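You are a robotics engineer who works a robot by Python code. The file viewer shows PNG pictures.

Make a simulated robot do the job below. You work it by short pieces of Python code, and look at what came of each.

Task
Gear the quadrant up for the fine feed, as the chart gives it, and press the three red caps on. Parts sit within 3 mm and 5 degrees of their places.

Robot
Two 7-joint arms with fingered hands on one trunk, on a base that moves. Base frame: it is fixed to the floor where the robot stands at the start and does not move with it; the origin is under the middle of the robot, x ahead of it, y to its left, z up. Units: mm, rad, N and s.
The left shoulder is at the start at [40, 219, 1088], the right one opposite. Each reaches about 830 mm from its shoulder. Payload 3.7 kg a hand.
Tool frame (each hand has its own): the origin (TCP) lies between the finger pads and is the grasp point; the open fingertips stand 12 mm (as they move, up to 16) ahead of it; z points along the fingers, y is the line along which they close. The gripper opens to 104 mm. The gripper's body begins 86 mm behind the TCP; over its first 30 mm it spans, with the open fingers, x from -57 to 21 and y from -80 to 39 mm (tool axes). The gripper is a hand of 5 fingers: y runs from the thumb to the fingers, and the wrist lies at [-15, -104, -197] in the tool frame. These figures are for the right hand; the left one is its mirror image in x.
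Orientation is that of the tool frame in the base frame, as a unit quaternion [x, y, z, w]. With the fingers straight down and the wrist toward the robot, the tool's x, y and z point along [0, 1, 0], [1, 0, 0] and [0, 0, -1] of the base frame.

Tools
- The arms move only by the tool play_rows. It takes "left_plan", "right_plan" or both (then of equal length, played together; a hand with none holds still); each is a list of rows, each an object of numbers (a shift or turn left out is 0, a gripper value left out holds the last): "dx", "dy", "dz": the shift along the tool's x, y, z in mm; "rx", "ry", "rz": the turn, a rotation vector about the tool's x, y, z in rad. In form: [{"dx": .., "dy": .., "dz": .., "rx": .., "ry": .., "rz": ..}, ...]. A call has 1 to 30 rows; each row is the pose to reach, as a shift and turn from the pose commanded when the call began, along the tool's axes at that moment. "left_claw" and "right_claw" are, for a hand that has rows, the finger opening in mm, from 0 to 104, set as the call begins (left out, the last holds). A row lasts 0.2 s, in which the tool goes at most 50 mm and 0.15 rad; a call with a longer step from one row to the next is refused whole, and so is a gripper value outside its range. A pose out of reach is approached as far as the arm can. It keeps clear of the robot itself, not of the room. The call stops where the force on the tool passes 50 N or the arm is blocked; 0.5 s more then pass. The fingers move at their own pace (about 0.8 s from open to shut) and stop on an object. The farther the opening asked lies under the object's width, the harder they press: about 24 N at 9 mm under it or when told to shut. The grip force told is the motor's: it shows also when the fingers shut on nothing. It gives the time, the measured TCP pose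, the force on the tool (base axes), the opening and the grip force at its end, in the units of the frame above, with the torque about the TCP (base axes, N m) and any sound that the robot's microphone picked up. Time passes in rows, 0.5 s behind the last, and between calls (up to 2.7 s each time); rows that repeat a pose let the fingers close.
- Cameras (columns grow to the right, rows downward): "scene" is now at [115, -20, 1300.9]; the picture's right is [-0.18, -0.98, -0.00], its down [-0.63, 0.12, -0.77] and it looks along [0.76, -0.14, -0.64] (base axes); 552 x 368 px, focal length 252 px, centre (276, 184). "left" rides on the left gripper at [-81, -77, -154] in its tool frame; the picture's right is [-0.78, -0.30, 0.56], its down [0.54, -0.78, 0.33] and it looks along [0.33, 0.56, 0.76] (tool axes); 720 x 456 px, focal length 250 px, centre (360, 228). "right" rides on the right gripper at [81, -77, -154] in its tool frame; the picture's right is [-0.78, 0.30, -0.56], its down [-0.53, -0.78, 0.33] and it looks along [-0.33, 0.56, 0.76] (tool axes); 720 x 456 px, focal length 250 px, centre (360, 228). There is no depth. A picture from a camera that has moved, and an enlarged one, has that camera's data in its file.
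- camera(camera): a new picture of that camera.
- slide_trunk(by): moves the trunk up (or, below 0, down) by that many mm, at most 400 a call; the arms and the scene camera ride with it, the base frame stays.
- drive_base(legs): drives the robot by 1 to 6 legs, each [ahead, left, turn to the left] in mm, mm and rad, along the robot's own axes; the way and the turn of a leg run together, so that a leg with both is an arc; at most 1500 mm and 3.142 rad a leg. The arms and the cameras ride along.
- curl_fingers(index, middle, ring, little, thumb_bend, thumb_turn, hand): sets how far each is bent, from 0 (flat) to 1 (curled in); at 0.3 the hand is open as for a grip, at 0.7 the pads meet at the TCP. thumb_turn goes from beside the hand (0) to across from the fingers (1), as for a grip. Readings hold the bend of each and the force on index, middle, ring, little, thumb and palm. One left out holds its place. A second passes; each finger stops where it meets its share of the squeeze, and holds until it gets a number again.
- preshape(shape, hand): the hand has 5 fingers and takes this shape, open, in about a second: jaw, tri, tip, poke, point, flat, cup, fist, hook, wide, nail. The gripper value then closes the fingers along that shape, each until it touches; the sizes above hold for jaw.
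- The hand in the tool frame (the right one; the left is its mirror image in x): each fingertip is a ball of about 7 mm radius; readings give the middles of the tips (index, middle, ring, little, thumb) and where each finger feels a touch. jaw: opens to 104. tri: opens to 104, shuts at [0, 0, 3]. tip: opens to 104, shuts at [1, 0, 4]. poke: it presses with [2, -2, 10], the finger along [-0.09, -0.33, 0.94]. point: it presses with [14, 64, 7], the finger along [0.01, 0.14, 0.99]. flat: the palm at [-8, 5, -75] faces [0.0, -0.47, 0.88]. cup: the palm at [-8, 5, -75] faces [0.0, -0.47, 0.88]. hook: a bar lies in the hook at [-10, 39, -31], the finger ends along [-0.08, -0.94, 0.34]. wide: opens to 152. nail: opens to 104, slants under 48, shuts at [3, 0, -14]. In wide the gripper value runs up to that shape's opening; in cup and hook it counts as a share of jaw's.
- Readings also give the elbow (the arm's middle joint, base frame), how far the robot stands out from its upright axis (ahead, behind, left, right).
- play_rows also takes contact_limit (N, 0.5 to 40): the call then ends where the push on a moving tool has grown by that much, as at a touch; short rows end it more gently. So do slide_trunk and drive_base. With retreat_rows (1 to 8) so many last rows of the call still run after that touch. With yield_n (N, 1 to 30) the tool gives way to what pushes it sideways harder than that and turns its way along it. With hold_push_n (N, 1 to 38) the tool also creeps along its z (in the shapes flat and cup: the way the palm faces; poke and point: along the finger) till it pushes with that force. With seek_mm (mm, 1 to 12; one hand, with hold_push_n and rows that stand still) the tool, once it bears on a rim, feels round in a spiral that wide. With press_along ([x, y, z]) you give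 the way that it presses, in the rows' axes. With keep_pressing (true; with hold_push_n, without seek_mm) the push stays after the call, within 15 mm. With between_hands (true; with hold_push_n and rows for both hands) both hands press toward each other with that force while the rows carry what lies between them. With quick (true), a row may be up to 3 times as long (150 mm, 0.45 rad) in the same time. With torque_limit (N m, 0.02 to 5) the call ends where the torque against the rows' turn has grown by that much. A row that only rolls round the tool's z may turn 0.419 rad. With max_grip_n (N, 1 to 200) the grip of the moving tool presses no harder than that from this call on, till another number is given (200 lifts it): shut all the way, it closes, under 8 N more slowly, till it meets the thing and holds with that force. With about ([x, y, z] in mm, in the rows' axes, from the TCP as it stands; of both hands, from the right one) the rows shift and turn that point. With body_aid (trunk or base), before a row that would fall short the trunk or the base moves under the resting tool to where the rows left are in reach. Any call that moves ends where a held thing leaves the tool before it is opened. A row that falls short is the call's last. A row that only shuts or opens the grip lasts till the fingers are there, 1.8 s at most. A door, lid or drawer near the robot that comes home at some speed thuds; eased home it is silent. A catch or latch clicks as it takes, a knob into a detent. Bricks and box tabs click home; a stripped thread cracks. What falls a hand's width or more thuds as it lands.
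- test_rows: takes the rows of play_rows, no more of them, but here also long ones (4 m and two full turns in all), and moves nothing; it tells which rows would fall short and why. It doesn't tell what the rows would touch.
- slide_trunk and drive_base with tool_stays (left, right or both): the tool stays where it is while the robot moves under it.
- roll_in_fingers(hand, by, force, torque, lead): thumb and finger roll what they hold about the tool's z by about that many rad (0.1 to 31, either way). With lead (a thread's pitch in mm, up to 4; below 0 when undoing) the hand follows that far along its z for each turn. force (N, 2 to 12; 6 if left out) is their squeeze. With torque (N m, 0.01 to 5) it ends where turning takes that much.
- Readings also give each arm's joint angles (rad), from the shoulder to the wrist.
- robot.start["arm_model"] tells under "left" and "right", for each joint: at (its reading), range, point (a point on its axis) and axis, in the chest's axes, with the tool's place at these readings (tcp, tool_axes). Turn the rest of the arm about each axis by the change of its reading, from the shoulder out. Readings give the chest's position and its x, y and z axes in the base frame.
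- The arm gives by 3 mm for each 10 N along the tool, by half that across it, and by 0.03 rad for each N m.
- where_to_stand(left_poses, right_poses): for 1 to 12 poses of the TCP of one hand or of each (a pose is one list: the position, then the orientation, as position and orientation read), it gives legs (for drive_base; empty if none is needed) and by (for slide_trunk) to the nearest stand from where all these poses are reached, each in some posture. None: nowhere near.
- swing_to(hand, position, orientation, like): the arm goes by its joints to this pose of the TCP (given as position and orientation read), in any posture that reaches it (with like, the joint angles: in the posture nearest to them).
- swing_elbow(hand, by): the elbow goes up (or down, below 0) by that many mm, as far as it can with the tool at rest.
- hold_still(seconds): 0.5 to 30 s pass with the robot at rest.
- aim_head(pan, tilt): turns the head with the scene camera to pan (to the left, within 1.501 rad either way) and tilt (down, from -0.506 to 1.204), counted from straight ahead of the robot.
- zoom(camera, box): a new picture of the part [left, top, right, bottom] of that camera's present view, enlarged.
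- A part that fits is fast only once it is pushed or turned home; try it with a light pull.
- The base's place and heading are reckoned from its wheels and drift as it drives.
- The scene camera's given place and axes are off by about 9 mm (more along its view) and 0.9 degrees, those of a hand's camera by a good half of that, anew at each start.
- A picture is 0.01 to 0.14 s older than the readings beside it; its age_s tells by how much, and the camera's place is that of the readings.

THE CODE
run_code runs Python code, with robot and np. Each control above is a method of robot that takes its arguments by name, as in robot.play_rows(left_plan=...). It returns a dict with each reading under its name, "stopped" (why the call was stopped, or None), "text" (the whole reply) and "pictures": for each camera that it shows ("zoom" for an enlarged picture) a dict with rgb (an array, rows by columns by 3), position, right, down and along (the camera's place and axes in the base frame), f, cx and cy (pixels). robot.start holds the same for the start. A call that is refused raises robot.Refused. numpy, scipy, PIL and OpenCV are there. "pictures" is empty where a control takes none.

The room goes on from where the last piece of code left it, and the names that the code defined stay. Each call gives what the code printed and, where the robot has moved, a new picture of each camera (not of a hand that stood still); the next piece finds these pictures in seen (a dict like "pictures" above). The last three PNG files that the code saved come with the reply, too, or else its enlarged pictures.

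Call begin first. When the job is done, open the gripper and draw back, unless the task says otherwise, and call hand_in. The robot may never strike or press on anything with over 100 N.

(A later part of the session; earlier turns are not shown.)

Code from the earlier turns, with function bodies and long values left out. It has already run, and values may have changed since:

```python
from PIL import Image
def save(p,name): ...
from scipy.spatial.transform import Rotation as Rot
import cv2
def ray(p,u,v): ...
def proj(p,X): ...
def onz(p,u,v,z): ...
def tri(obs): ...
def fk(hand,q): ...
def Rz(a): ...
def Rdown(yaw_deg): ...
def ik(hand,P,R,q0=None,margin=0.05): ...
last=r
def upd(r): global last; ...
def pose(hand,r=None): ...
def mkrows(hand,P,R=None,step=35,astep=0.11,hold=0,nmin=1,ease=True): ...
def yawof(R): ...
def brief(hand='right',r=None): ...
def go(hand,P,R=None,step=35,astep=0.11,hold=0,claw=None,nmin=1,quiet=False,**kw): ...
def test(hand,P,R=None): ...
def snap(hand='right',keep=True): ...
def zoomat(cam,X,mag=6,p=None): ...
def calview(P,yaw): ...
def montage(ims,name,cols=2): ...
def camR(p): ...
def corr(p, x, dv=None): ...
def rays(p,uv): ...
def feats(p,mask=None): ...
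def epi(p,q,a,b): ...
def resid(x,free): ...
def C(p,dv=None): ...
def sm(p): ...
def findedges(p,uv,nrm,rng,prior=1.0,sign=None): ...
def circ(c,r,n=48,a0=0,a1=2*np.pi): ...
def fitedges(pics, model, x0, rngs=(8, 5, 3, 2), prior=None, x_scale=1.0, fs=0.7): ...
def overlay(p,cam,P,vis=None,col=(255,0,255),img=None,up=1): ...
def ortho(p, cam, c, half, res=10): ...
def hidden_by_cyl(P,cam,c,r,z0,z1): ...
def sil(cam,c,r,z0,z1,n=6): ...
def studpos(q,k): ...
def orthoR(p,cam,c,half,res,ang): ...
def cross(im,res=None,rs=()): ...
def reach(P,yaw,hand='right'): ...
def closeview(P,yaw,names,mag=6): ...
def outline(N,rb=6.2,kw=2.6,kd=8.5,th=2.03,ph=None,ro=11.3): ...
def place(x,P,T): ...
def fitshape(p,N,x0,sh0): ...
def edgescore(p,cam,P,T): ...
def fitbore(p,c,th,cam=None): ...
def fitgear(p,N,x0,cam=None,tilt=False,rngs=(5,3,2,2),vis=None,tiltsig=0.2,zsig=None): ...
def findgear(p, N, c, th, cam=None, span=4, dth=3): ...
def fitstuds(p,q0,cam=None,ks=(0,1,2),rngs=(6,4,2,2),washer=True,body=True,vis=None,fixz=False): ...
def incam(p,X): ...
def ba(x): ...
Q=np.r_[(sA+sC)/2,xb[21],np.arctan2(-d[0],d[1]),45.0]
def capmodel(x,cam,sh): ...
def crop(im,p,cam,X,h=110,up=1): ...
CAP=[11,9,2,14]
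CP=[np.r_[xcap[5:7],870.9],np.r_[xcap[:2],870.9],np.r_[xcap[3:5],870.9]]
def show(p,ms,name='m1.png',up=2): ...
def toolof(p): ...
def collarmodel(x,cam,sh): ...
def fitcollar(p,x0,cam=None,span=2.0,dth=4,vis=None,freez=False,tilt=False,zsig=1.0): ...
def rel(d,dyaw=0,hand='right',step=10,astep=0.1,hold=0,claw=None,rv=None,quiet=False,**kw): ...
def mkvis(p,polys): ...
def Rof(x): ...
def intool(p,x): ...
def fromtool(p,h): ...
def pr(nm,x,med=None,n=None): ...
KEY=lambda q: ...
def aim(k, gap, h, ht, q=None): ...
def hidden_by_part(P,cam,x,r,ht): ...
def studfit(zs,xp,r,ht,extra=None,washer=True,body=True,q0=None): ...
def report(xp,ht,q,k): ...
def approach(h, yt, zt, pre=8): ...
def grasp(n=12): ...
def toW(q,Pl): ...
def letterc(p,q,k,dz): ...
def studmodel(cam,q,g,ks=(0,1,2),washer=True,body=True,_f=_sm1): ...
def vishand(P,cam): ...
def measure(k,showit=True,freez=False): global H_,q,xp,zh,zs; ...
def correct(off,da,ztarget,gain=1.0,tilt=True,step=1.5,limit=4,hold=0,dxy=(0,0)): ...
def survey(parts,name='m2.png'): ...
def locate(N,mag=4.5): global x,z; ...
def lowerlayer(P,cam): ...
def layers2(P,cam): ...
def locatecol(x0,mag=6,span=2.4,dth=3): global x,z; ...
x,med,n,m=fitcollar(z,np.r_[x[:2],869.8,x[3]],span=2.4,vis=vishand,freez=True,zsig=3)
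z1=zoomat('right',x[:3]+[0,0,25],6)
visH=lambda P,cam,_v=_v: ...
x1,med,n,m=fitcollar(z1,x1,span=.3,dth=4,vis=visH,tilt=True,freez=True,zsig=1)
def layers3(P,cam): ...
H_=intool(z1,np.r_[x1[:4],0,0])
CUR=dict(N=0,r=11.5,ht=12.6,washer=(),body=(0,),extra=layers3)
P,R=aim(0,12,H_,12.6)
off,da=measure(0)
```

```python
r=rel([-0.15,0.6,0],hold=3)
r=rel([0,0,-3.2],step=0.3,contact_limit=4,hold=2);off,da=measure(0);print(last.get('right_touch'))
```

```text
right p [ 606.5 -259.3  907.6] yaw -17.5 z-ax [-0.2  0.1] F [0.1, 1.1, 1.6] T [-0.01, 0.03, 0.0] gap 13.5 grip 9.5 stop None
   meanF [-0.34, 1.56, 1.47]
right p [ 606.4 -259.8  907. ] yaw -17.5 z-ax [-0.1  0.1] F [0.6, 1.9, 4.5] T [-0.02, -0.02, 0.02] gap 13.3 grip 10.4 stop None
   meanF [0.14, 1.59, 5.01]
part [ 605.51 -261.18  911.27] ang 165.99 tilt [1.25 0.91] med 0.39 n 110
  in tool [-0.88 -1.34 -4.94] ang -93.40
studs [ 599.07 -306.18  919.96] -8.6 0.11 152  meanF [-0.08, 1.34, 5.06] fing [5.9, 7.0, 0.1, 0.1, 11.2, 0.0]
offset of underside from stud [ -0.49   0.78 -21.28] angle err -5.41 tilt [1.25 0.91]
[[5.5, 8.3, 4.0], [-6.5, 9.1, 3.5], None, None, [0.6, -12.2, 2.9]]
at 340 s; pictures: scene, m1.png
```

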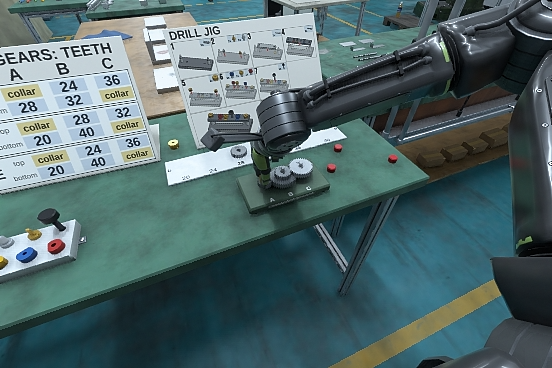

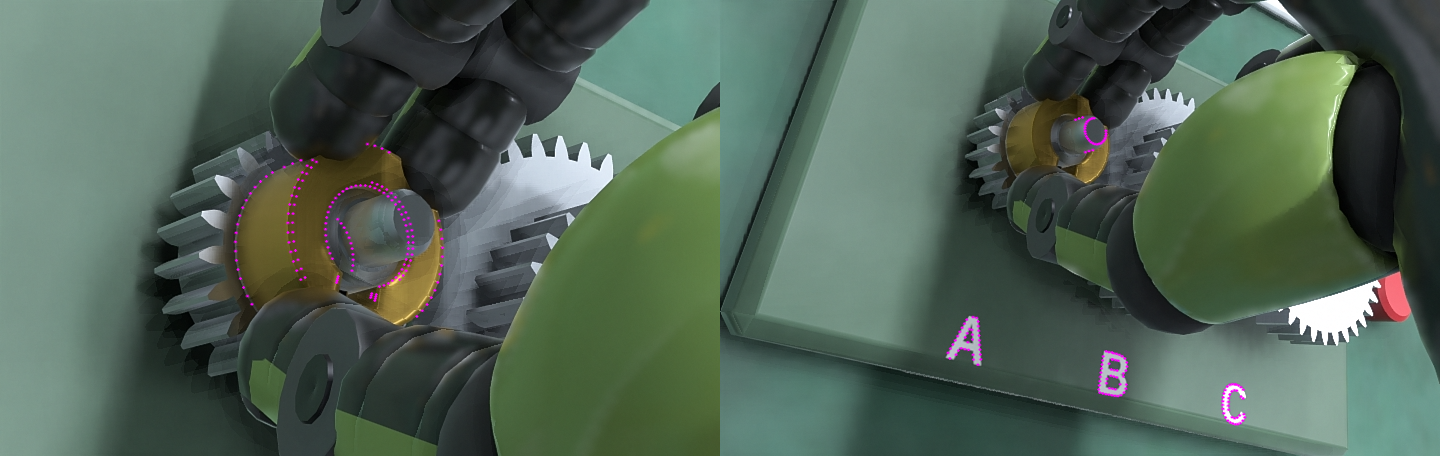

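```python
r=rel([0,0.2,1.2],quiet=True)
r=upd(robot.play_rows(right_plan=[{}]*3,right_claw=36));brief()
r=rel([0,0,35],step=8,contact_limit=5)
r=rel([0,0,30],step=20)
go('right',[600,-385,965],Rdown(-25),hold=2,claw=40)
o=survey([(0,20,0),(1,24,1),(2,36,1),(1,40,0),(2,0,0),(0,0,1)])
pf=snap(keep=False);z=zoomat('right',studpos(Q,0)-[0,0,10],6,pf)
zsc=zoomat('scene',studpos(Q,1)-[0,0,10],6);Image.fromarray(cv2.resize(zsc['rgb'],None,fx=2,fy=2,interpolation=cv2.INTER_CUBIC)).save('m1.png');Image.fromarray(z['rgb']).save('m3.png')
```

```text
right p [ 605.4 -259.8  904.1] yaw -17.5 z-ax [-0.2  0.1] F [0.3, 0.0, -0.2] T [-0.02, 0.01, 0.02] gap 37.3 grip 0.1 stop None
right p [ 606.  -259.8  940.6] yaw -17.4 z-ax [-0.2  0. ] F [0.5, -0.2, 0.1] T [0.01, 0.03, -0.05] gap 37.3 grip 0.1 stop None
right p [ 605.9 -259.9  971. ] yaw -17.5 z-ax [-0.2  0.1] F [0.0, -0.7, 0.1] T [-0.05, 0.02, 0.0] gap 37.3 grip 0.1 stop None
right p [ 600.5 -385.3  964.8] yaw -24.9 z-ax [ 0.2 -0. ] F [-0.7, -0.1, 0.6] T [0.0, -0.02, -0.02] gap 40.0 grip 0.1 stop None
studs [ 598.316 -305.272  919.572] -8.604112489762477 0.0980339821852503 285
gear 20 med 0.15 n 116 offset of underside from stud [  0.09  -0.22 -34.75] angle err 1.57 tilt [-0.19  0.16]
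gear 24 med 0.10 n 229 offset of underside from stud [ -0.05   0.18 -22.66] angle err -0.10 tilt [-0.06  0.21]
gear 36 med 0.08 n 326 offset of underside from stud [ -0.25   0.12 -21.62] angle err 0.19 tilt [0.   0.03]
gear 40 med 0.09 n 248 offset of underside from stud [  0.02   0.25 -34.22] angle err -0.62 tilt [ 0.1  -0.01]
at 346 s; pictures: scene, right, m2.png, m1.png, m3.png
```

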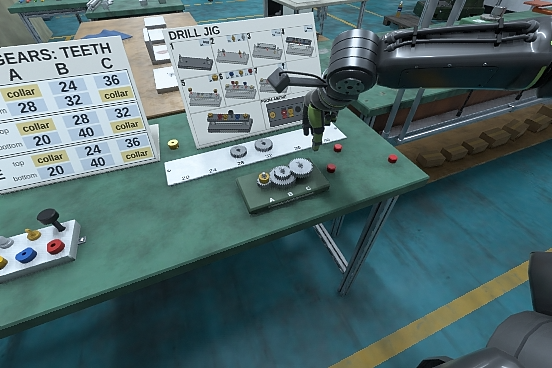

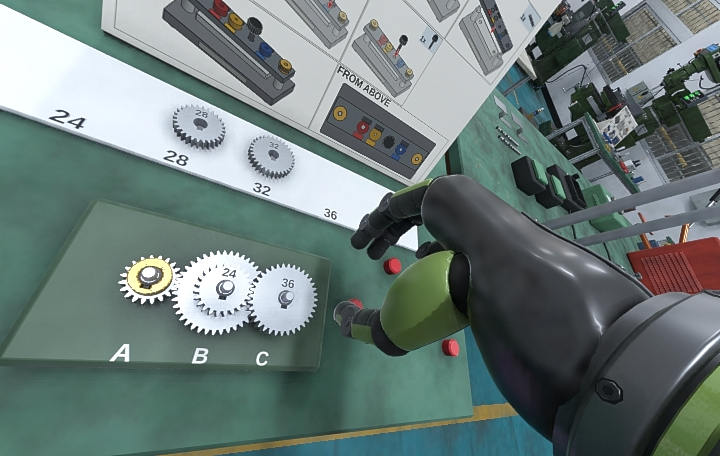

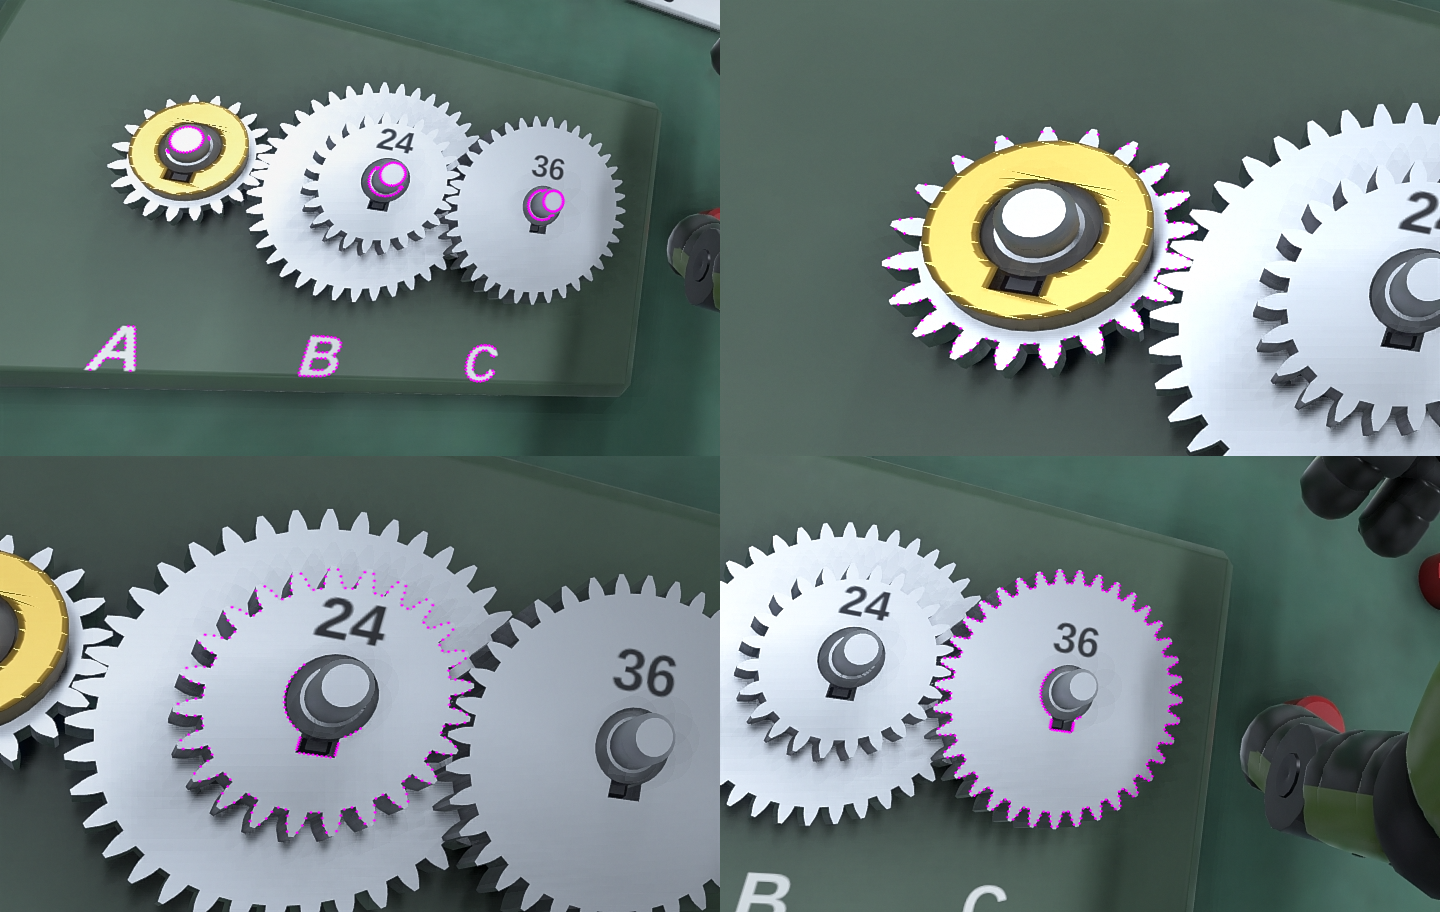

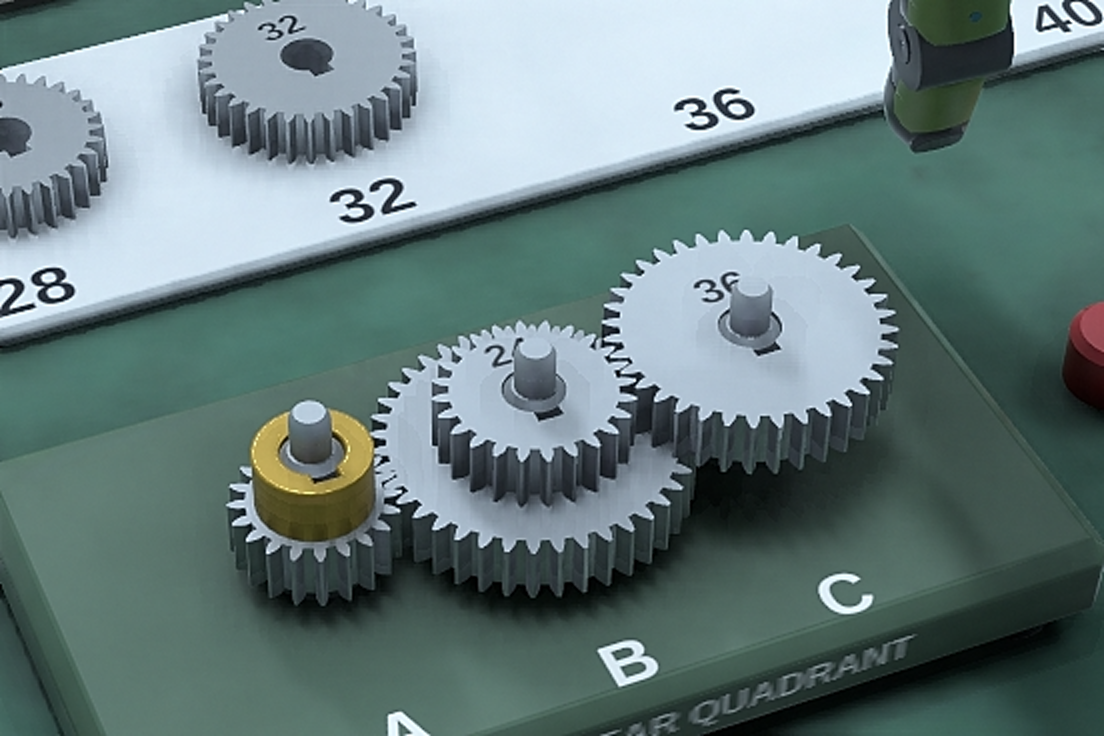

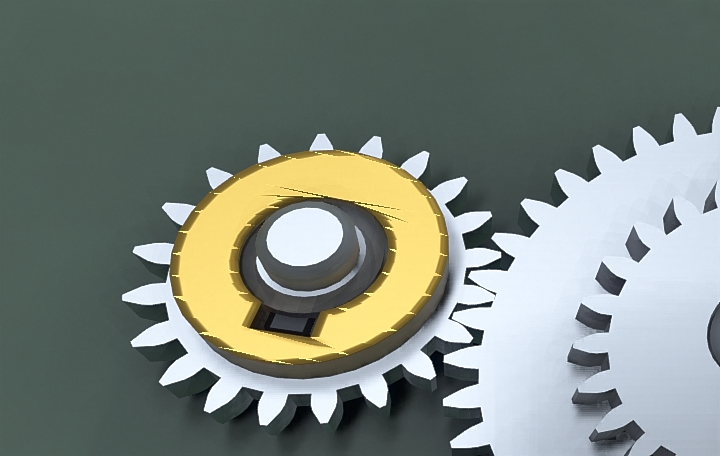

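```python
def fitcap(p,x0,vis=None,span=0.9,tilt=True,cam=None,zsig=2.0):
    cam=cam or C(p);x0=np.array(x0,float)
    y=np.r_[x0[:3],x0[4:6] if len(x0)>4 else [0,0]]
    def mdl(y):
        P,T,V=capmodel(y,cam,CAP)
        if vis is not None: V=V&vis(P,cam)
        return P,T,V
    P,T,V=mdl(y);P,T=P[V],T[V]
    b=max((edgescore(p,cam,P+[dx,dy,0],T),dx,dy) for dx in np.arange(-span,span+.01,.15) for dy in np.arange(-span,span+.01,.15))
    y[0]+=b[1];y[1]+=b[2];yi=y.copy()
    prr=lambda y:np.r_[(y[2]-yi[2])/zsig*0.3,(y[3:]-yi[3:])/(0.1 if tilt else 1e-4)*0.3]
    y,med,n,s=fitedges([p],lambda y,i:(cam,*mdl(y)),y,rngs=(4,3,2,2,1.5),prior=prr,x_scale=[1,1,1,.05,.05],fs=0.4)
    return np.r_[y[:3],x0[3] if len(x0)>3 else 0,y[3:]],med,n,(cam,*mdl(y))
def locatecap(c,span=3):
    global z,x
    upd(robot.hold_still(seconds=0.5))
    z=zoomat('right',c[:3],6)
    x,med,n,m=fitcap(z,np.r_[c[:2],870.9,KEY(Q)],span=span,vis=vishand,tilt=False);pr('cap',x,med,n);h=intool(z,x)[0];print('in tool',h,last['right_finger forces'])
    show(z,[m],up=1);return h
def pickcap(c,yaw=-8.5):
    global z1,x1
    go('right',[c[0],c[1],950],Rdown(yaw),claw=40,step=25)
    go('right',[c[0]+1,c[1],900],Rdown(yaw),step=12,hold=1,contact_limit=5)
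    h=locatecap(c,4)
    approach(h,-1,-6.5);h=locatecap(x)
    if np.linalg.norm(h-[0,-1,-6.6])>1.0: approach(h,-1,-6.6);h=locatecap(x,2)
    assert np.linalg.norm(h-[0,-1,-6.6])<2.2
    grasp(14)
    r=rel([0,0,25],step=6,hold=2);print(r['right_finger forces'])
    upd(robot.hold_still(seconds=1))
    pf=snap(keep=False);tp,tR=toolof(pf);cc=tp+tR@h
    z1=zoomat('right',cc-[0,0,5],6,pf)
    x1,med,n,m=fitcap(z1,np.r_[cc,KEY(Q)],span=3,vis=vishand);pr('lifted',x1,med,n);print(intool(z1,x1)[0]);show(z1,[m],'m2.png')
pickcap(CP[0])
```

```text
right p [ 583.8 -442.3  949.3] yaw -8.6 z-ax [0.2 0.1] F [0.7, 1.0, 0.4] T [-0.01, 0.01, -0.04] gap 40.0 grip 0.1 stop None
right p [ 586.5 -446.   898.9] yaw -8.6 z-ax [-0.2 -0.3] F [-0.7, 0.6, 0.4] T [0.01, -0.02, -0.02] gap 40.0 grip 0.0 stop None
cap [ 584.02 -445.13  870.42] ang 171.46 tilt [-0.  0.] med 0.11 n 168
in tool [ 0.828 -1.759 29.89 ] [0.0, 0.0, 0.0, 0.1, 0.0, 0.0]
right p [ 585.9 -445.6  863.4] yaw -8.6 z-ax [-0.2 -0.3] F [0.2, -1.2, 0.9] T [-0.02, 0.0, 0.01] gap 40.0 grip 0.2 stop None
cap [ 585.18 -445.13  871.29] ang 171.46 tilt [-0.  0.] med 0.12 n 124
in tool [ 0.503 -1.413 -6.243] [0.0, 0.0, 0.0, 0.0, 0.0, 0.1]
right p [ 585.8 -445.5  863.6] yaw -8.6 z-ax [-0.2 -0.3] F [-0.1, -0.2, 1.2] T [0.01, 0.01, 0.0] gap 13.8 grip 11.5 stop None
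[6.6, 5.1, 0.0, 0.1, 9.9, 0.0] [[9.6, 12.9, 4.3], [-7.8, 12.5, 3.5], [-25.7, -6.5, -64.5], [-36.1, -6.7, -68.6], [0.2, -16.7, 3.3]] [[6.6, 8.7, 3.6], [-4.9, 8.1, 7.2], None, None, [0.2, -10.0, 2.9]]
right p [ 586.9 -444.2  890.4] yaw -8.6 z-ax [-0.2 -0.3] F [-0.9, 0.7, 0.0] T [0.0, -0.02, -0.02] gap 12.9 grip 14.2 stop None
   meanF [-0.04, -0.08, 0.17]
[7.9, 5.1, 0.0, 0.0, 12.7, 0.1]
lifted [ 586.85 -444.25  895.74] ang 171.46 tilt [-0.22  2.77] med 0.11 n 110
[ 0.865  0.241 -6.219]
at 359 s; pictures: scene, right, m1.png, m2.png
```

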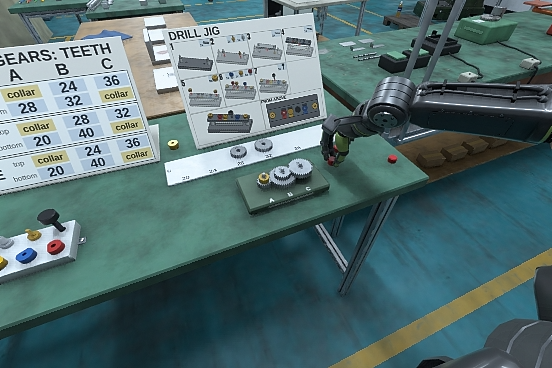

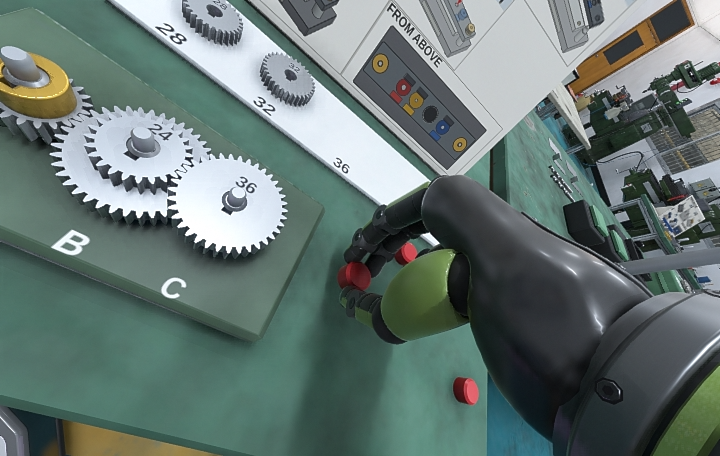

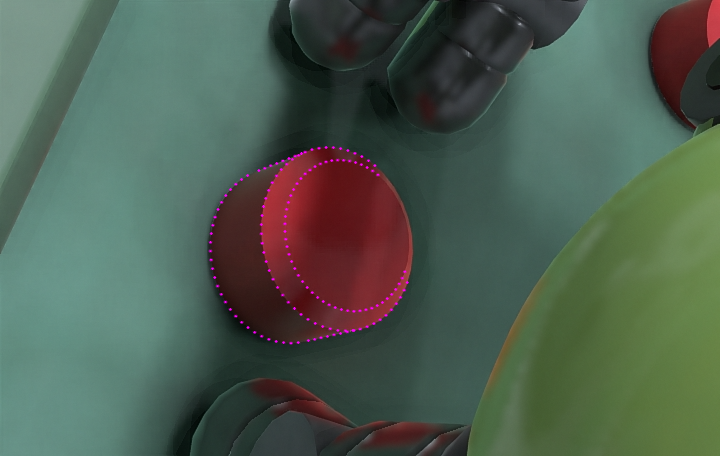

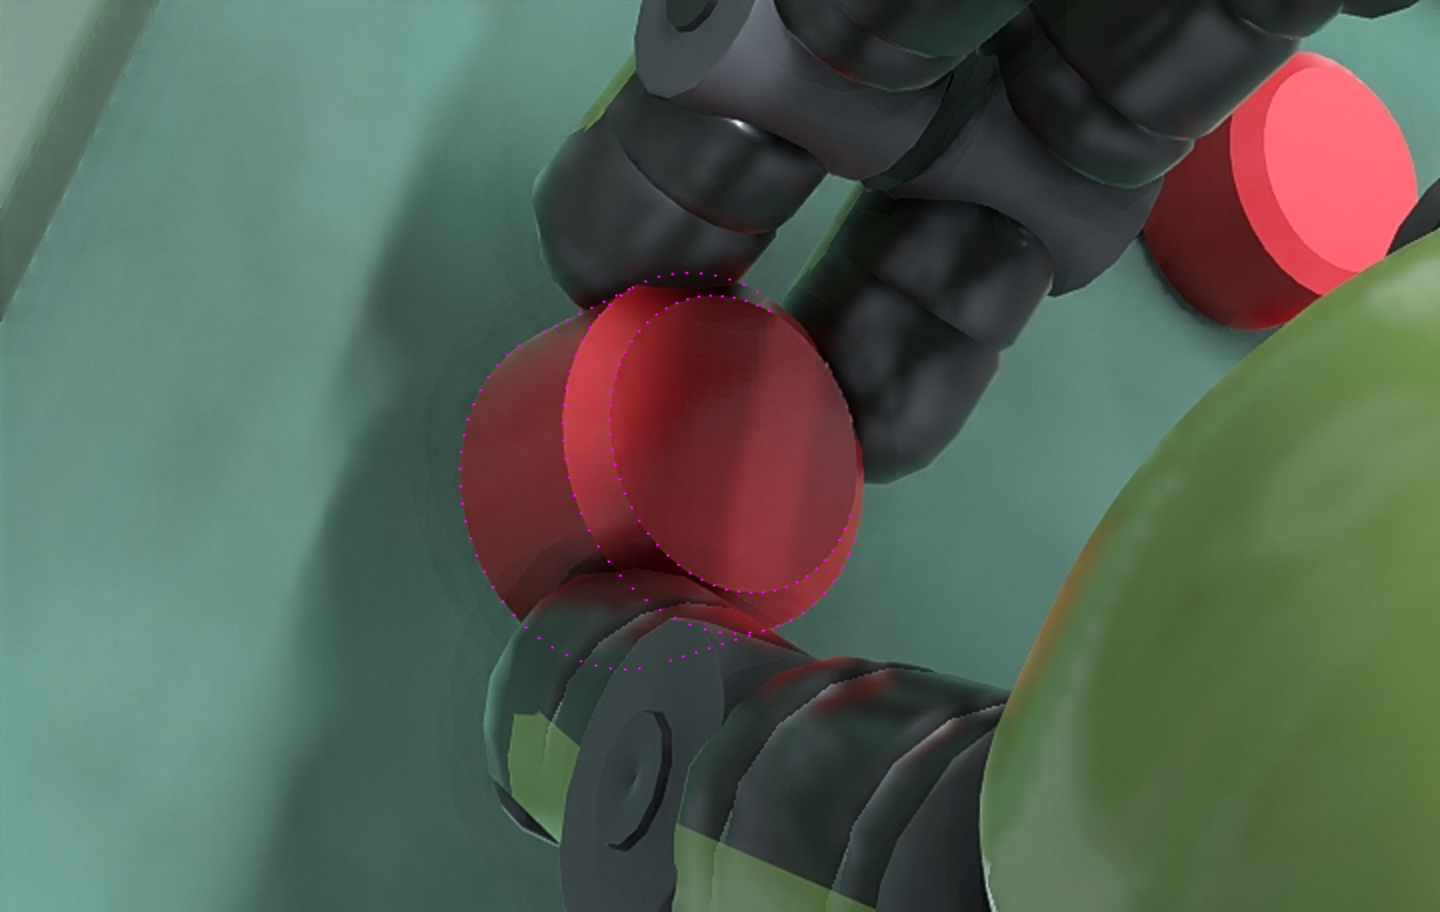

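```python
def capmodel(x,cam,sh):
    ro,rt,c,H=sh
    R=(Rot.from_rotvec([x[3],x[4],0]).as_matrix() if len(x)>3 else np.eye(3))
    o=R.T@(cam['position']-x[:3]);v=o/np.linalg.norm(o)
    Ps,Ts,Vs=[],[],[]
    def add(P,T,V): Ps.append(P);Ts.append(T);Vs.append(np.broadcast_to(V,len(P)).copy())
    P,T=circ([0,0,-c],ro,80);f=(P[:,:2]@v[:2])/ro;s_=f*c/(ro-rt)+v[2];add(P,T,s_>0.0)
    P,T=circ([0,0,0],rt,80);add(P,T,(s_>0.35)|(s_<=0))
    P,T=circ([0,0,-H],ro,80);add(P,T,f>0.1)
    P,T,V=sil({'position':o},[0,0],ro,-H+1,-c-1,8);add(P,T,V)
    return np.concatenate(Ps)@R.T+x[:3],np.concatenate(Ts)@R.T,np.concatenate(Vs)
_v=mkvis(z1,[[(262,90),(272,140),(298,162),(325,148),(370,146),(392,120),(420,80),(400,0),(310,0)],[(235,380),(250,320),(285,284),(320,279),(360,293),(385,308),(410,325),(500,340),(500,456),(240,456)]])
visH=lambda P,cam,_v=_v:_v(P,cam)&vishand(P,cam)
x1,med,n,m=fitcap(z1,x1,vis=visH);pr('cap',x1,med,n)
def layers4(P,cam): return layers3(P,cam)&~hidden_by_cyl(P,cam,studpos(Q,0),12,Q[2]-23,Q[2]-10)
def bringcap(k):
    global H_,CUR,off,da
    H_=intool(z1,x1);CUR=dict(N=-1,r=11,ht=14.0,washer=(),body=(),extra=layers4)
    P,R=aim(k,14,H_,14);print(P,yawof(R))
    rel([0,0,75],step=15)
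    go('right',P+[0,0,25],R,step=20,astep=0.09)
    go('right',P,R,step=10,hold=2)
    off,da=measure(k)
    correct(off,0,4,step=2.5);off,da=measure(k)
    correct(off,0,1.5,step=0.7,gain=0.8,hold=1);off,da=measure(k)
bringcap(2)
```

```text
cap [ 586.83 -444.23  895.77] ang 171.46 tilt [-0.21  2.71] med 0.12 n 129
[ 592.028 -351.08   941.437] -8.640267351790445
right p [ 584.6 -444.6  965.8] yaw -8.6 z-ax [-0.2 -0.3] F [-0.2, 0.5, -0.6] T [0.01, 0.04, -0.02] gap 13.0 grip 14.1 stop None
right p [ 592.8 -350.7  963.6] yaw -8.7 z-ax [2.5 0.1] F [-0.2, 1.0, -0.1] T [-0.01, -0.03, 0.01] gap 13.5 grip 14.1 stop None
right p [ 592.4 -351.7  942.6] yaw -8.6 z-ax [2.5 0.2] F [0.4, -0.2, 0.0] T [0.03, -0.01, -0.02] gap 13.5 grip 14.0 stop None
part [ 592.81 -352.21  949.25] ang 171.27 tilt [2.14 0.16] med 0.16 n 124
  in tool [ 0.04  0.27 -6.13] ang -90.09
studs [ 598.34 -306.07  920.6 ] -8.64 0.18 308  meanF [-0.08, 0.04, -0.3] fing [9.3, 6.4, 0.1, 0.0, 13.1, 0.0]
offset of underside from stud [ 1.19 -1.12 14.66] angle err -0.09 tilt [2.14 0.16]
right p [ 592.4 -348.9  932.6] yaw -8.5 z-ax [ 3.2 -2.1] F [0.6, 0.3, -0.3] T [-0.02, 0.02, 0.03] gap 13.2 grip 14.4 stop None
part [ 591.59 -350.51  938.02] ang 171.36 tilt [ 0.35 -0.51] med 0.15 n 114
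  in tool [ 0.12  0.27 -6.07] ang -90.08
studs [ 598.93 -306.18  919.73] -8.67 0.15 257  meanF [0.16, -0.31, -0.14] fing [9.8, 6.4, 0.1, 0.1, 13.1, 0.0]
offset of underside from stud [-0.43  0.24  4.3 ] angle err 0.04 tilt [ 0.35 -0.51]
right p [ 592.3 -349.7  929.2] yaw -8.7 z-ax [ 2.4 -2.3] F [0.4, 1.2, -0.6] T [-0.03, -0.03, -0.01] gap 13.2 grip 14.9 stop None
part [ 591.64 -349.57  934.31] ang 171.43 tilt [ 0.37 -0.79] med 0.14 n 114
  in tool [ 0.46 -0.19 -6.23] ang -90.05
studs [ 598.06 -306.17  918.94] -8.58 0.15 222  meanF [0.17, -0.25, 0.35] fing [10.2, 5.1, 0.0, 0.0, 13.5, 0.0]
offset of underside from stud [0.49 1.19 1.37] angle err 0.01 tilt [ 0.37 -0.79]
at 368 s; pictures: scene, right, m1.png
```

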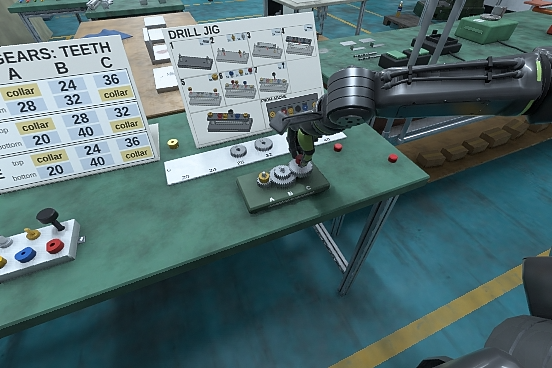

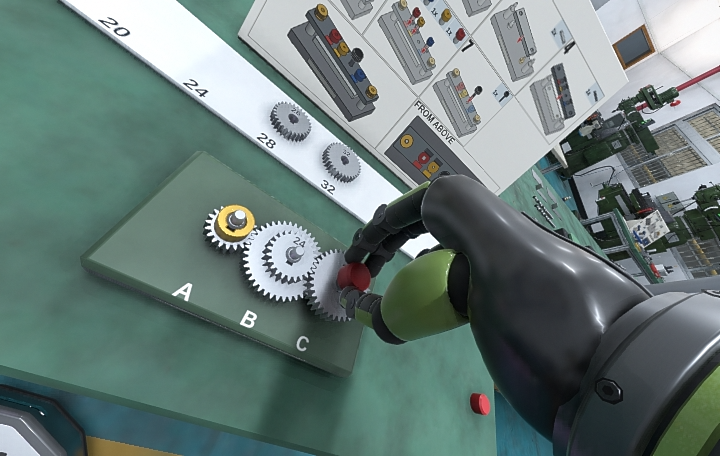

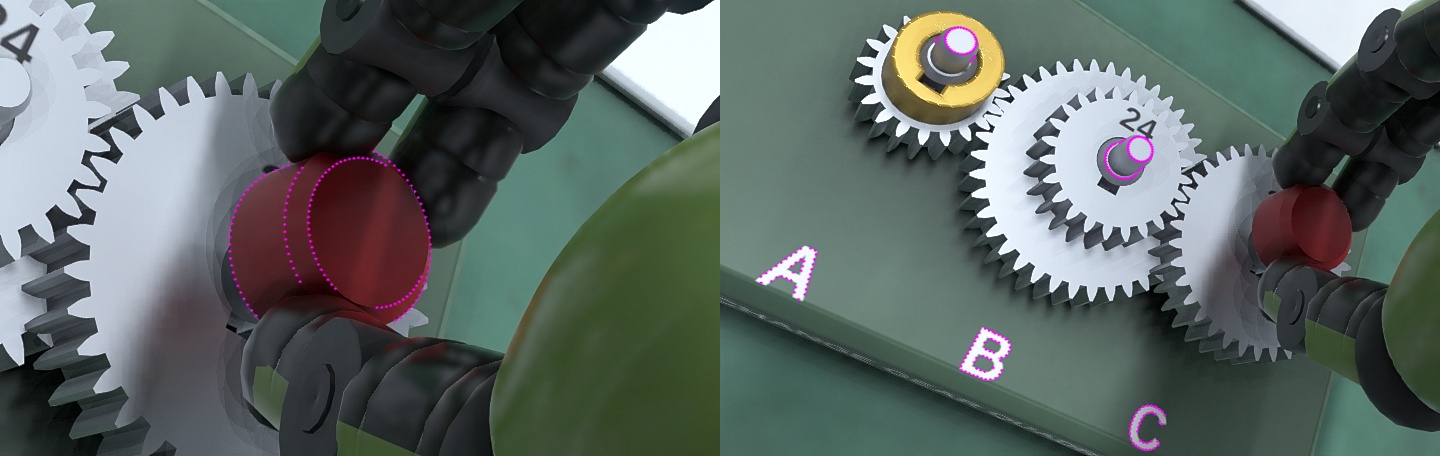

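```python
def centre(k,zt=1.0,tol=0.4,n=6):
    global off,da
    for i in range(n):
        if np.linalg.norm(off[:2])<tol: break
        correct(off,0,zt,step=0.5,gain=0.65,hold=1,tilt=False);off,da=measure(k)
centre(2)
r=correct(off,0,-6,gain=0.3,tilt=False,step=0.35,limit=4,hold=0);off,da=measure(2)
```

```text
right p [ 591.  -350.5  929.6] yaw -8.7 z-ax [ 2.4 -2.3] F [0.1, 0.1, -0.5] T [0.02, 0.02, -0.01] gap 13.7 grip 13.9 stop None
part [ 590.09 -348.13  934.86] ang 171.31 tilt [-0.52 -1.22] med 0.14 n 116
  in tool [ 0.56 -0.3  -6.31] ang -90.04
studs [ 597.37 -303.89  919.97] -8.66 0.14 245  meanF [0.01, 0.2, -0.08] fing [9.9, 5.0, 0.0, 0.1, 13.4, 0.0]
offset of underside from stud [-0.21  0.12  0.89] angle err -0.03 tilt [-0.52 -1.22]
right p [ 590.4 -352.2  921.1] yaw -8.7 z-ax [ 2.5 -2.2] F [1.2, -2.5, 0.7] T [-0.05, -0.01, 0.03] gap 13.5 grip 13.9 stop None
part [ 591.35 -349.4   927.58] ang 171.32 tilt [-1.17 -1.42] med 0.14 n 120
  in tool [ 1.49 -0.21 -6.44] ang -90.04
studs [ 598.22 -305.12  919.15] -8.6 0.14 218  meanF [1.21, -2.35, 1.31] fing [10.2, 6.1, 0.0, 0.0, 12.5, 0.0]
offset of underside from stud [ 0.21 -0.06 -5.56] angle err -0.08 tilt [-1.17 -1.42]
at 374 s; pictures: scene, right, m1.png
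```

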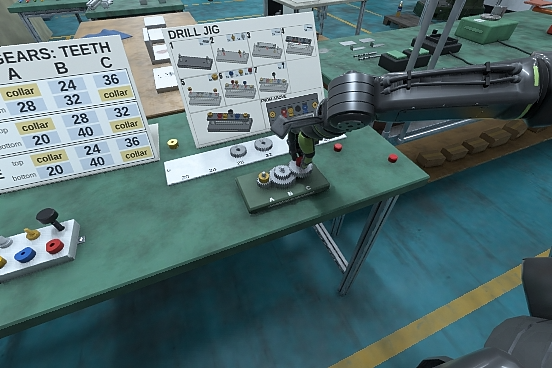

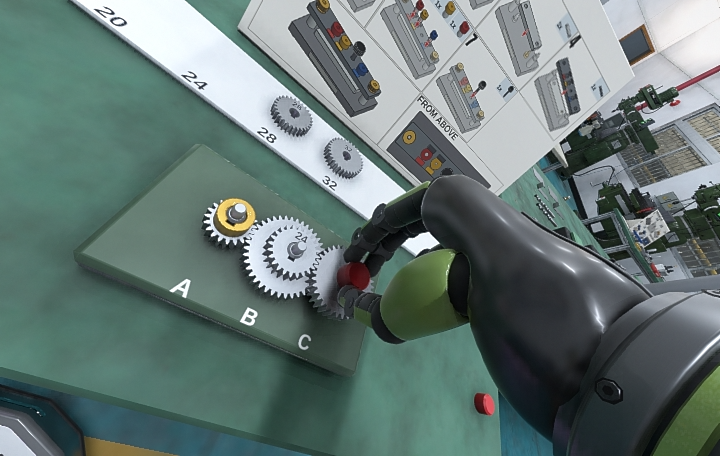

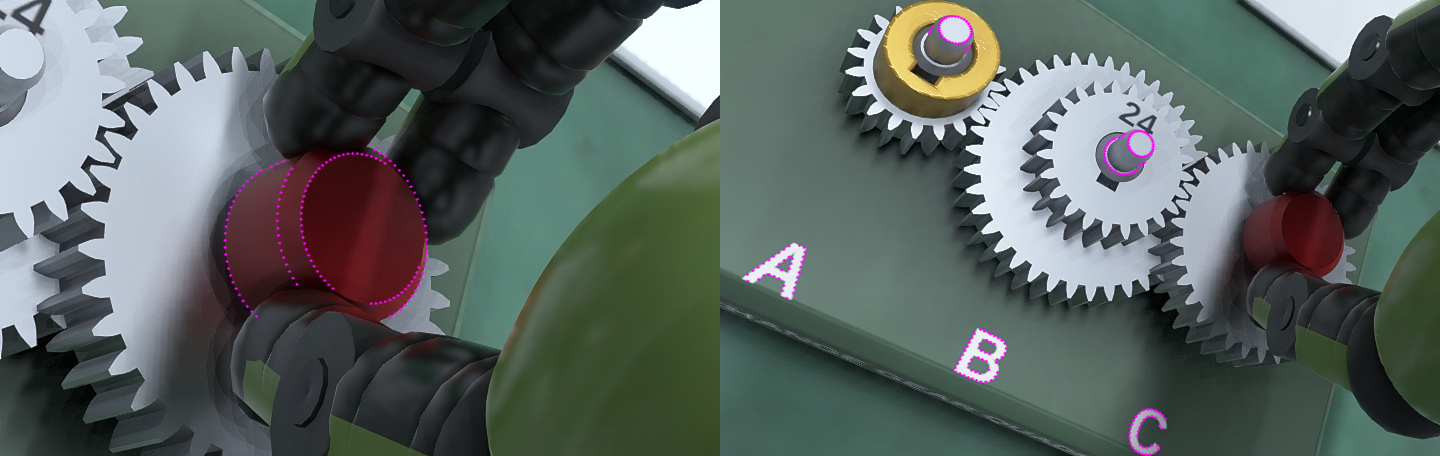

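```python
r=rel([0.3,-0.6,0],hold=3)
r=rel([0,0,-7],step=0.3,contact_limit=12,hold=2);print([l for l in r['text'].split('\n') if not l.startswith(('left','right_','chest','head','robot','stands','trunk'))])
off,da=measure(2);print(last.get('right_touch'))
```

```text
right p [ 590.1 -352.2  920.7] yaw -8.6 z-ax [ 2.4 -2.1] F [1.0, 1.9, -0.6] T [0.02, -0.03, -0.01] gap 12.9 grip 13.6 stop None
   meanF [0.12, 0.54, -0.27]
right p [ 591.1 -350.7  918.4] yaw -8.5 z-ax [ 2.7 -2.4] F [-0.3, 3.9, 5.1] T [0.02, -0.03, 0.01] gap 12.8 grip 14.5 stop None
   meanF [-0.83, 3.74, 4.57]
['clock: 381.0', "right joints allow a turn about the tool's z of: [2.443, -3.665]"]
part [ 592.38 -350.48  924.59] ang 171.44 tilt [ 0.33 -0.24] med 0.14 n 124
  in tool [ 0.26  0.07 -6.76] ang -90.08
studs [ 599.03 -305.42  919.94] -8.65 0.17 239  meanF [-0.18, 3.47, 4.49] fing [10.6, 4.6, 0.0, 0.0, 13.5, 0.1]
offset of underside from stud [ 0.18 -0.49 -9.35] angle err 0.08 tilt [ 0.33 -0.24]
[[6.1, 8.7, 3.9], [-6.4, 8.2, 4.2], None, None, [-0.7, -11.4, 2.6]]
at 382 s; pictures: scene, right, m1.png
```

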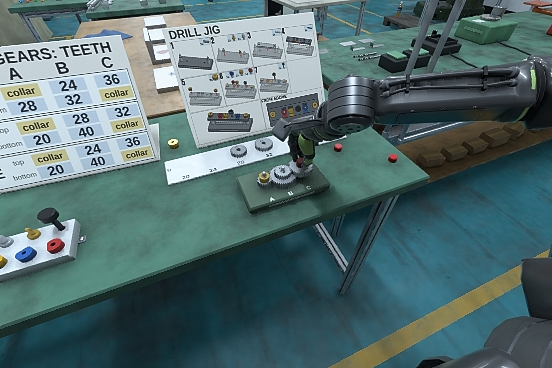

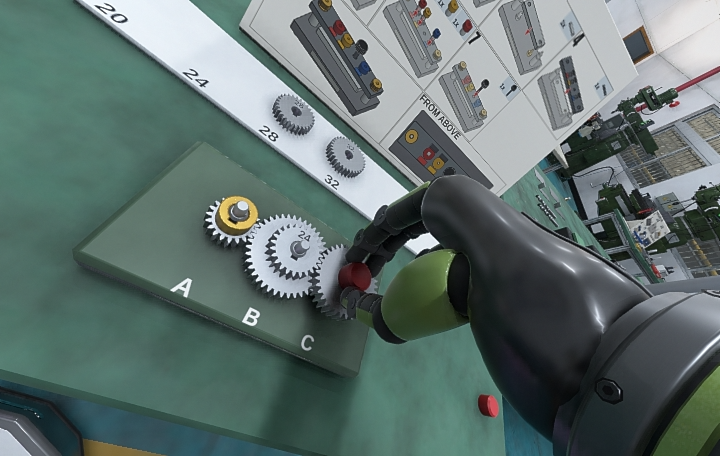

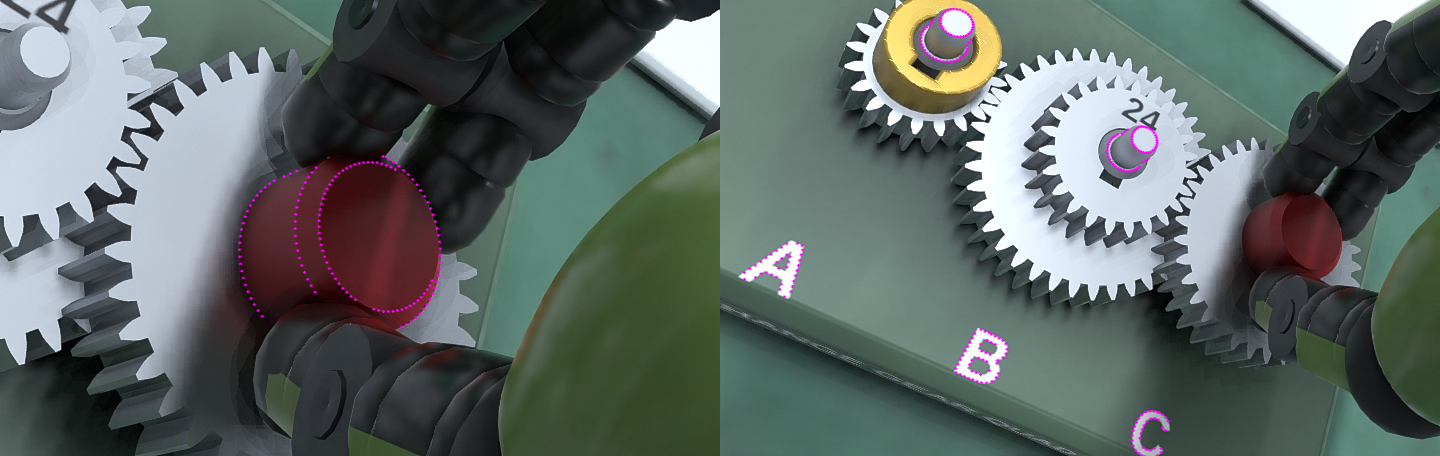

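```python
def other(r): return [l for l in r['text'].split('\n') if not l.startswith(('left','right_','right joints','chest','head','robot','stands','trunk','clock'))]
r=rel([0,0.8,0],hold=3)
r=rel([0,0,-4.5],step=0.4,contact_limit=14,hold=3);print(other(r),r['right_finger forces'],r.get('right_touch'))
off,da=measure(2)
```

```text
right p [ 591.1 -350.7  918.4] yaw -8.5 z-ax [ 2.7 -2.4] F [0.8, 1.7, 6.6] T [0.01, 0.0, 0.01] gap 12.8 grip 13.9 stop None
   meanF [0.33, 2.54, 4.87]
right p [ 591.  -350.4  918.1] yaw -8.5 z-ax [ 2.8 -2.4] F [-0.2, 0.1, 10.0] T [0.01, 0.02, -0.02] gap 12.7 grip 13.9 stop None
   meanF [-0.19, 1.25, 9.88]
[] [10.9, 5.3, 0.0, 0.1, 15.6, 0.0] [[5.5, 9.1, 4.6], [-6.1, 7.6, 4.6], None, None, [0.2, -12.0, 4.1]]
part [ 591.25 -350.76  924.6 ] ang 171.31 tilt [ 0.15 -0.14] med 0.11 n 120
  in tool [-0.01  0.3  -7.07] ang -90.08
studs [ 597.83 -305.71  920.08] -8.66 0.16 232  meanF [-0.57, 0.57, 10.15] fing [10.9, 5.4, 0.0, 0.0, 15.5, 0.0]
offset of underside from stud [ 0.23 -0.52 -9.47] angle err -0.03 tilt [ 0.15 -0.14]
at 386 s; pictures: scene, m1.png
```

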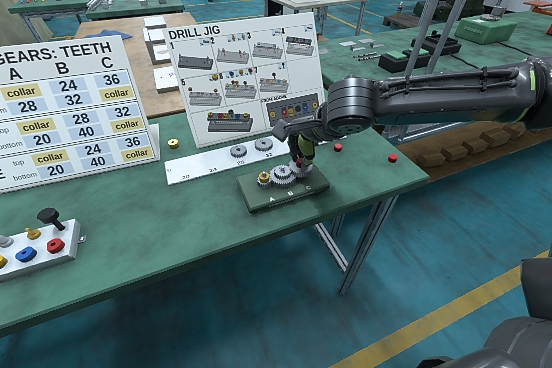

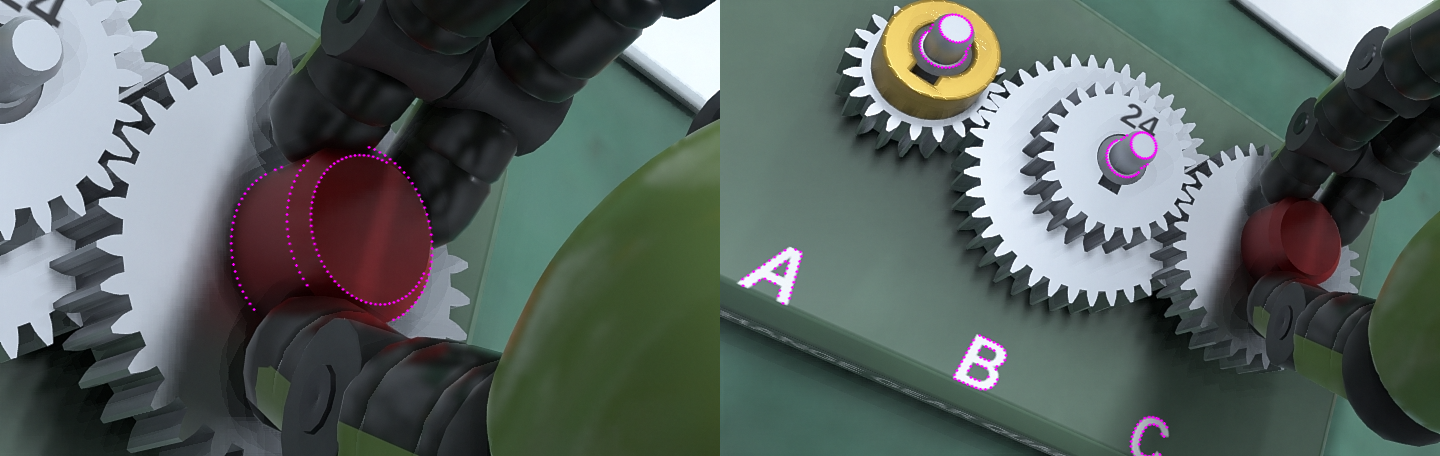

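```python
r=upd(robot.play_rows(right_plan=[{}]*10,hold_push_n=18));brief();print(other(r),r.get('right_mean force'),r['right_finger forces'],r.get('right_touch'))
off,da=measure(2)
for i in range(10):
    f=last['right_mean force'][2]
    if f<-3 or off[2]>-8: break
    r=rel([0,0,2.0 if f>6 else 1.0],step=0.5,hold=3,quiet=True);print(other(r),end=' ');off,da=measure(2)
```

```text
right p [ 591.3 -350.1  916.4] yaw -8.6 z-ax [ 2.9 -2.3] F [-0.5, -0.3, 17.8] T [0.06, 0.19, 0.03] gap 14.3 grip 13.3 stop None
['heard: snap'] [-1.86, 0.28, 17.06] [8.2, 8.5, 0.1, 0.0, 24.1, 0.1] [[5.6, 9.3, 3.4], [-4.1, 8.8, 7.0], None, None, [1.3, -13.6, 6.3]]
part [ 591.21 -350.58  924.89] ang 171.29 tilt [ 0.08 -0.14] med 0.09 n 118
  in tool [ 0.39  0.33 -7.85] ang -90.09
studs [ 597.79 -305.71  920.08] -8.65 0.2 233  meanF [-1.64, -0.71, 17.05] fing [8.5, 8.6, 0.0, 0.0, 23.3, 0.0]
offset of underside from stud [ 0.22 -0.37 -9.19] angle err -0.06 tilt [ 0.08 -0.14]
[] part [ 591.25 -350.59  924.94] ang 171.28 tilt [ 0.13 -0.1 ] med 0.12 n 118
  in tool [ 0.42  0.32 -7.86] ang -90.09
studs [ 597.84 -305.72  920.08] -8.66 0.16 234  meanF [-1.03, 0.3, 13.25] fing [8.5, 8.0, 0.0, 0.0, 20.5, 0.1]
offset of underside from stud [ 0.21 -0.35 -9.14] angle err -0.06 tilt [ 0.13 -0.1 ]
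[] part [ 591.25 -350.66  924.84] ang 171.24 tilt [ 0.11 -0.05] med 0.12 n 122
  in tool [ 0.46  0.24 -7.8 ] ang -90.08
studs [ 597.81 -305.76  920.03] -8.65 0.15 231  meanF [-1.87, -0.74, 12.06] fing [8.5, 8.4, 0.0, 0.1, 20.1, 0.0]
offset of underside from stud [ 0.23 -0.39 -9.18] angle err -0.10 tilt [ 0.11 -0.05]
[] part [ 591.29 -350.35  923.76] ang 171.40 tilt [ 0.21 -0.  ] med 0.13 n 121
  in tool [ 0.5   0.23 -7.78] ang -90.08
studs [ 597.72 -305.43  918.95] -8.52 0.16 209  meanF [-0.84, -0.44, 8.84] fing [8.5, 8.0, 0.0, 0.1, 17.9, 0.1]
offset of underside from stud [ 0.23 -0.36 -9.2 ] angle err -0.08 tilt [ 0.21 -0.  ]
[] part [ 591.3  -350.32  923.9 ] ang 171.42 tilt [0.17 0.03] med 0.13 n 122
  in tool [ 0.5   0.22 -7.69] ang -90.08
studs [ 597.74 -305.47  918.88] -8.53 0.15 212  meanF [-1.44, -0.01, 5.96] fing [8.4, 7.3, 0.0, 0.1, 15.1, 0.0]
offset of underside from stud [ 0.22 -0.31 -8.98] angle err -0.05 tilt [0.17 0.03]
[] part [ 592.04 -349.78  924.28] ang 171.52 tilt [ 0.26 -0.01] med 0.11 n 122
  in tool [ 0.45  0.39 -7.45] ang -90.08
studs [ 598.47 -304.9   919.32] -8.53 0.14 239  meanF [0.16, 1.73, 3.63] fing [8.1, 5.4, 0.0, 0.1, 12.7, 0.0]
offset of underside from stud [ 0.25 -0.31 -9.03] angle err 0.05 tilt [ 0.26 -0.01]
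[] part [ 592.08 -349.74  924.36] ang 171.53 tilt [0.24 0.04] med 0.12 n 126
  in tool [ 0.49  0.31 -7.34] ang -90.08
studs [ 598.5  -304.86  919.38] -8.53 0.15 238  meanF [-0.57, 3.19, 2.64] fing [8.0, 4.9, 0.0, 0.0, 13.0, 0.1]
offset of underside from stud [ 0.24 -0.31 -9.02] angle err 0.06 tilt [0.24 0.04]
[] part [ 591.5  -350.39  924.97] ang 171.42 tilt [ 0.18 -0.11] med 0.13 n 121
  in tool [ 0.5   0.44 -7.1 ] ang -90.07
studs [ 598.02 -305.52  919.98] -8.61 0.14 234  meanF [0.75, 2.65, 0.38] fing [8.2, 5.4, 0.0, 0.0, 12.2, 0.0]
offset of underside from stud [ 0.25 -0.33 -9.01] angle err 0.04 tilt [ 0.18 -0.11]
[] part [ 592.93 -351.42  924.34] ang 171.37 tilt [ 0.17 -0.02] med 0.12 n 124
  in tool [ 0.39  0.14 -6.83] ang -90.07
studs [ 599.43 -306.55  919.31] -8.59 0.15 242  meanF [-1.39, 2.16, -0.38] fing [8.0, 4.7, 0.0, 0.0, 13.0, 0.0]
offset of underside from stud [ 0.22 -0.33 -8.97] angle err -0.05 tilt [ 0.17 -0.02]
[] part [ 592.94 -351.35  924.45] ang 171.36 tilt [0.23 0.04] med 0.13 n 117
  in tool [ 0.41  0.04 -6.62] ang -90.07
studs [ 599.46 -306.52  919.37] -8.59 0.17 238  meanF [-1.44, 2.12, -2.12] fing [7.7, 4.4, 0.0, 0.1, 13.0, 0.0]
offset of underside from stud [ 0.19 -0.28 -8.92] angle err -0.05 tilt [0.23 0.04]
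[] part [ 591.55 -350.89  925.4 ] ang 171.37 tilt [0.21 0.05] med 0.18 n 111
  in tool [ 0.88  0.   -6.02] ang -90.08
studs [ 598.07 -306.05  920.32] -8.58 0.13 237  meanF [-1.12, 1.64, -3.39] fing [8.0, 5.5, 0.0, 0.0, 12.0, 0.0]
offset of underside from stud [ 0.18 -0.3  -8.91] angle err -0.05 tilt [0.21 0.05]
at 407 s; pictures: scene, m1.png
```

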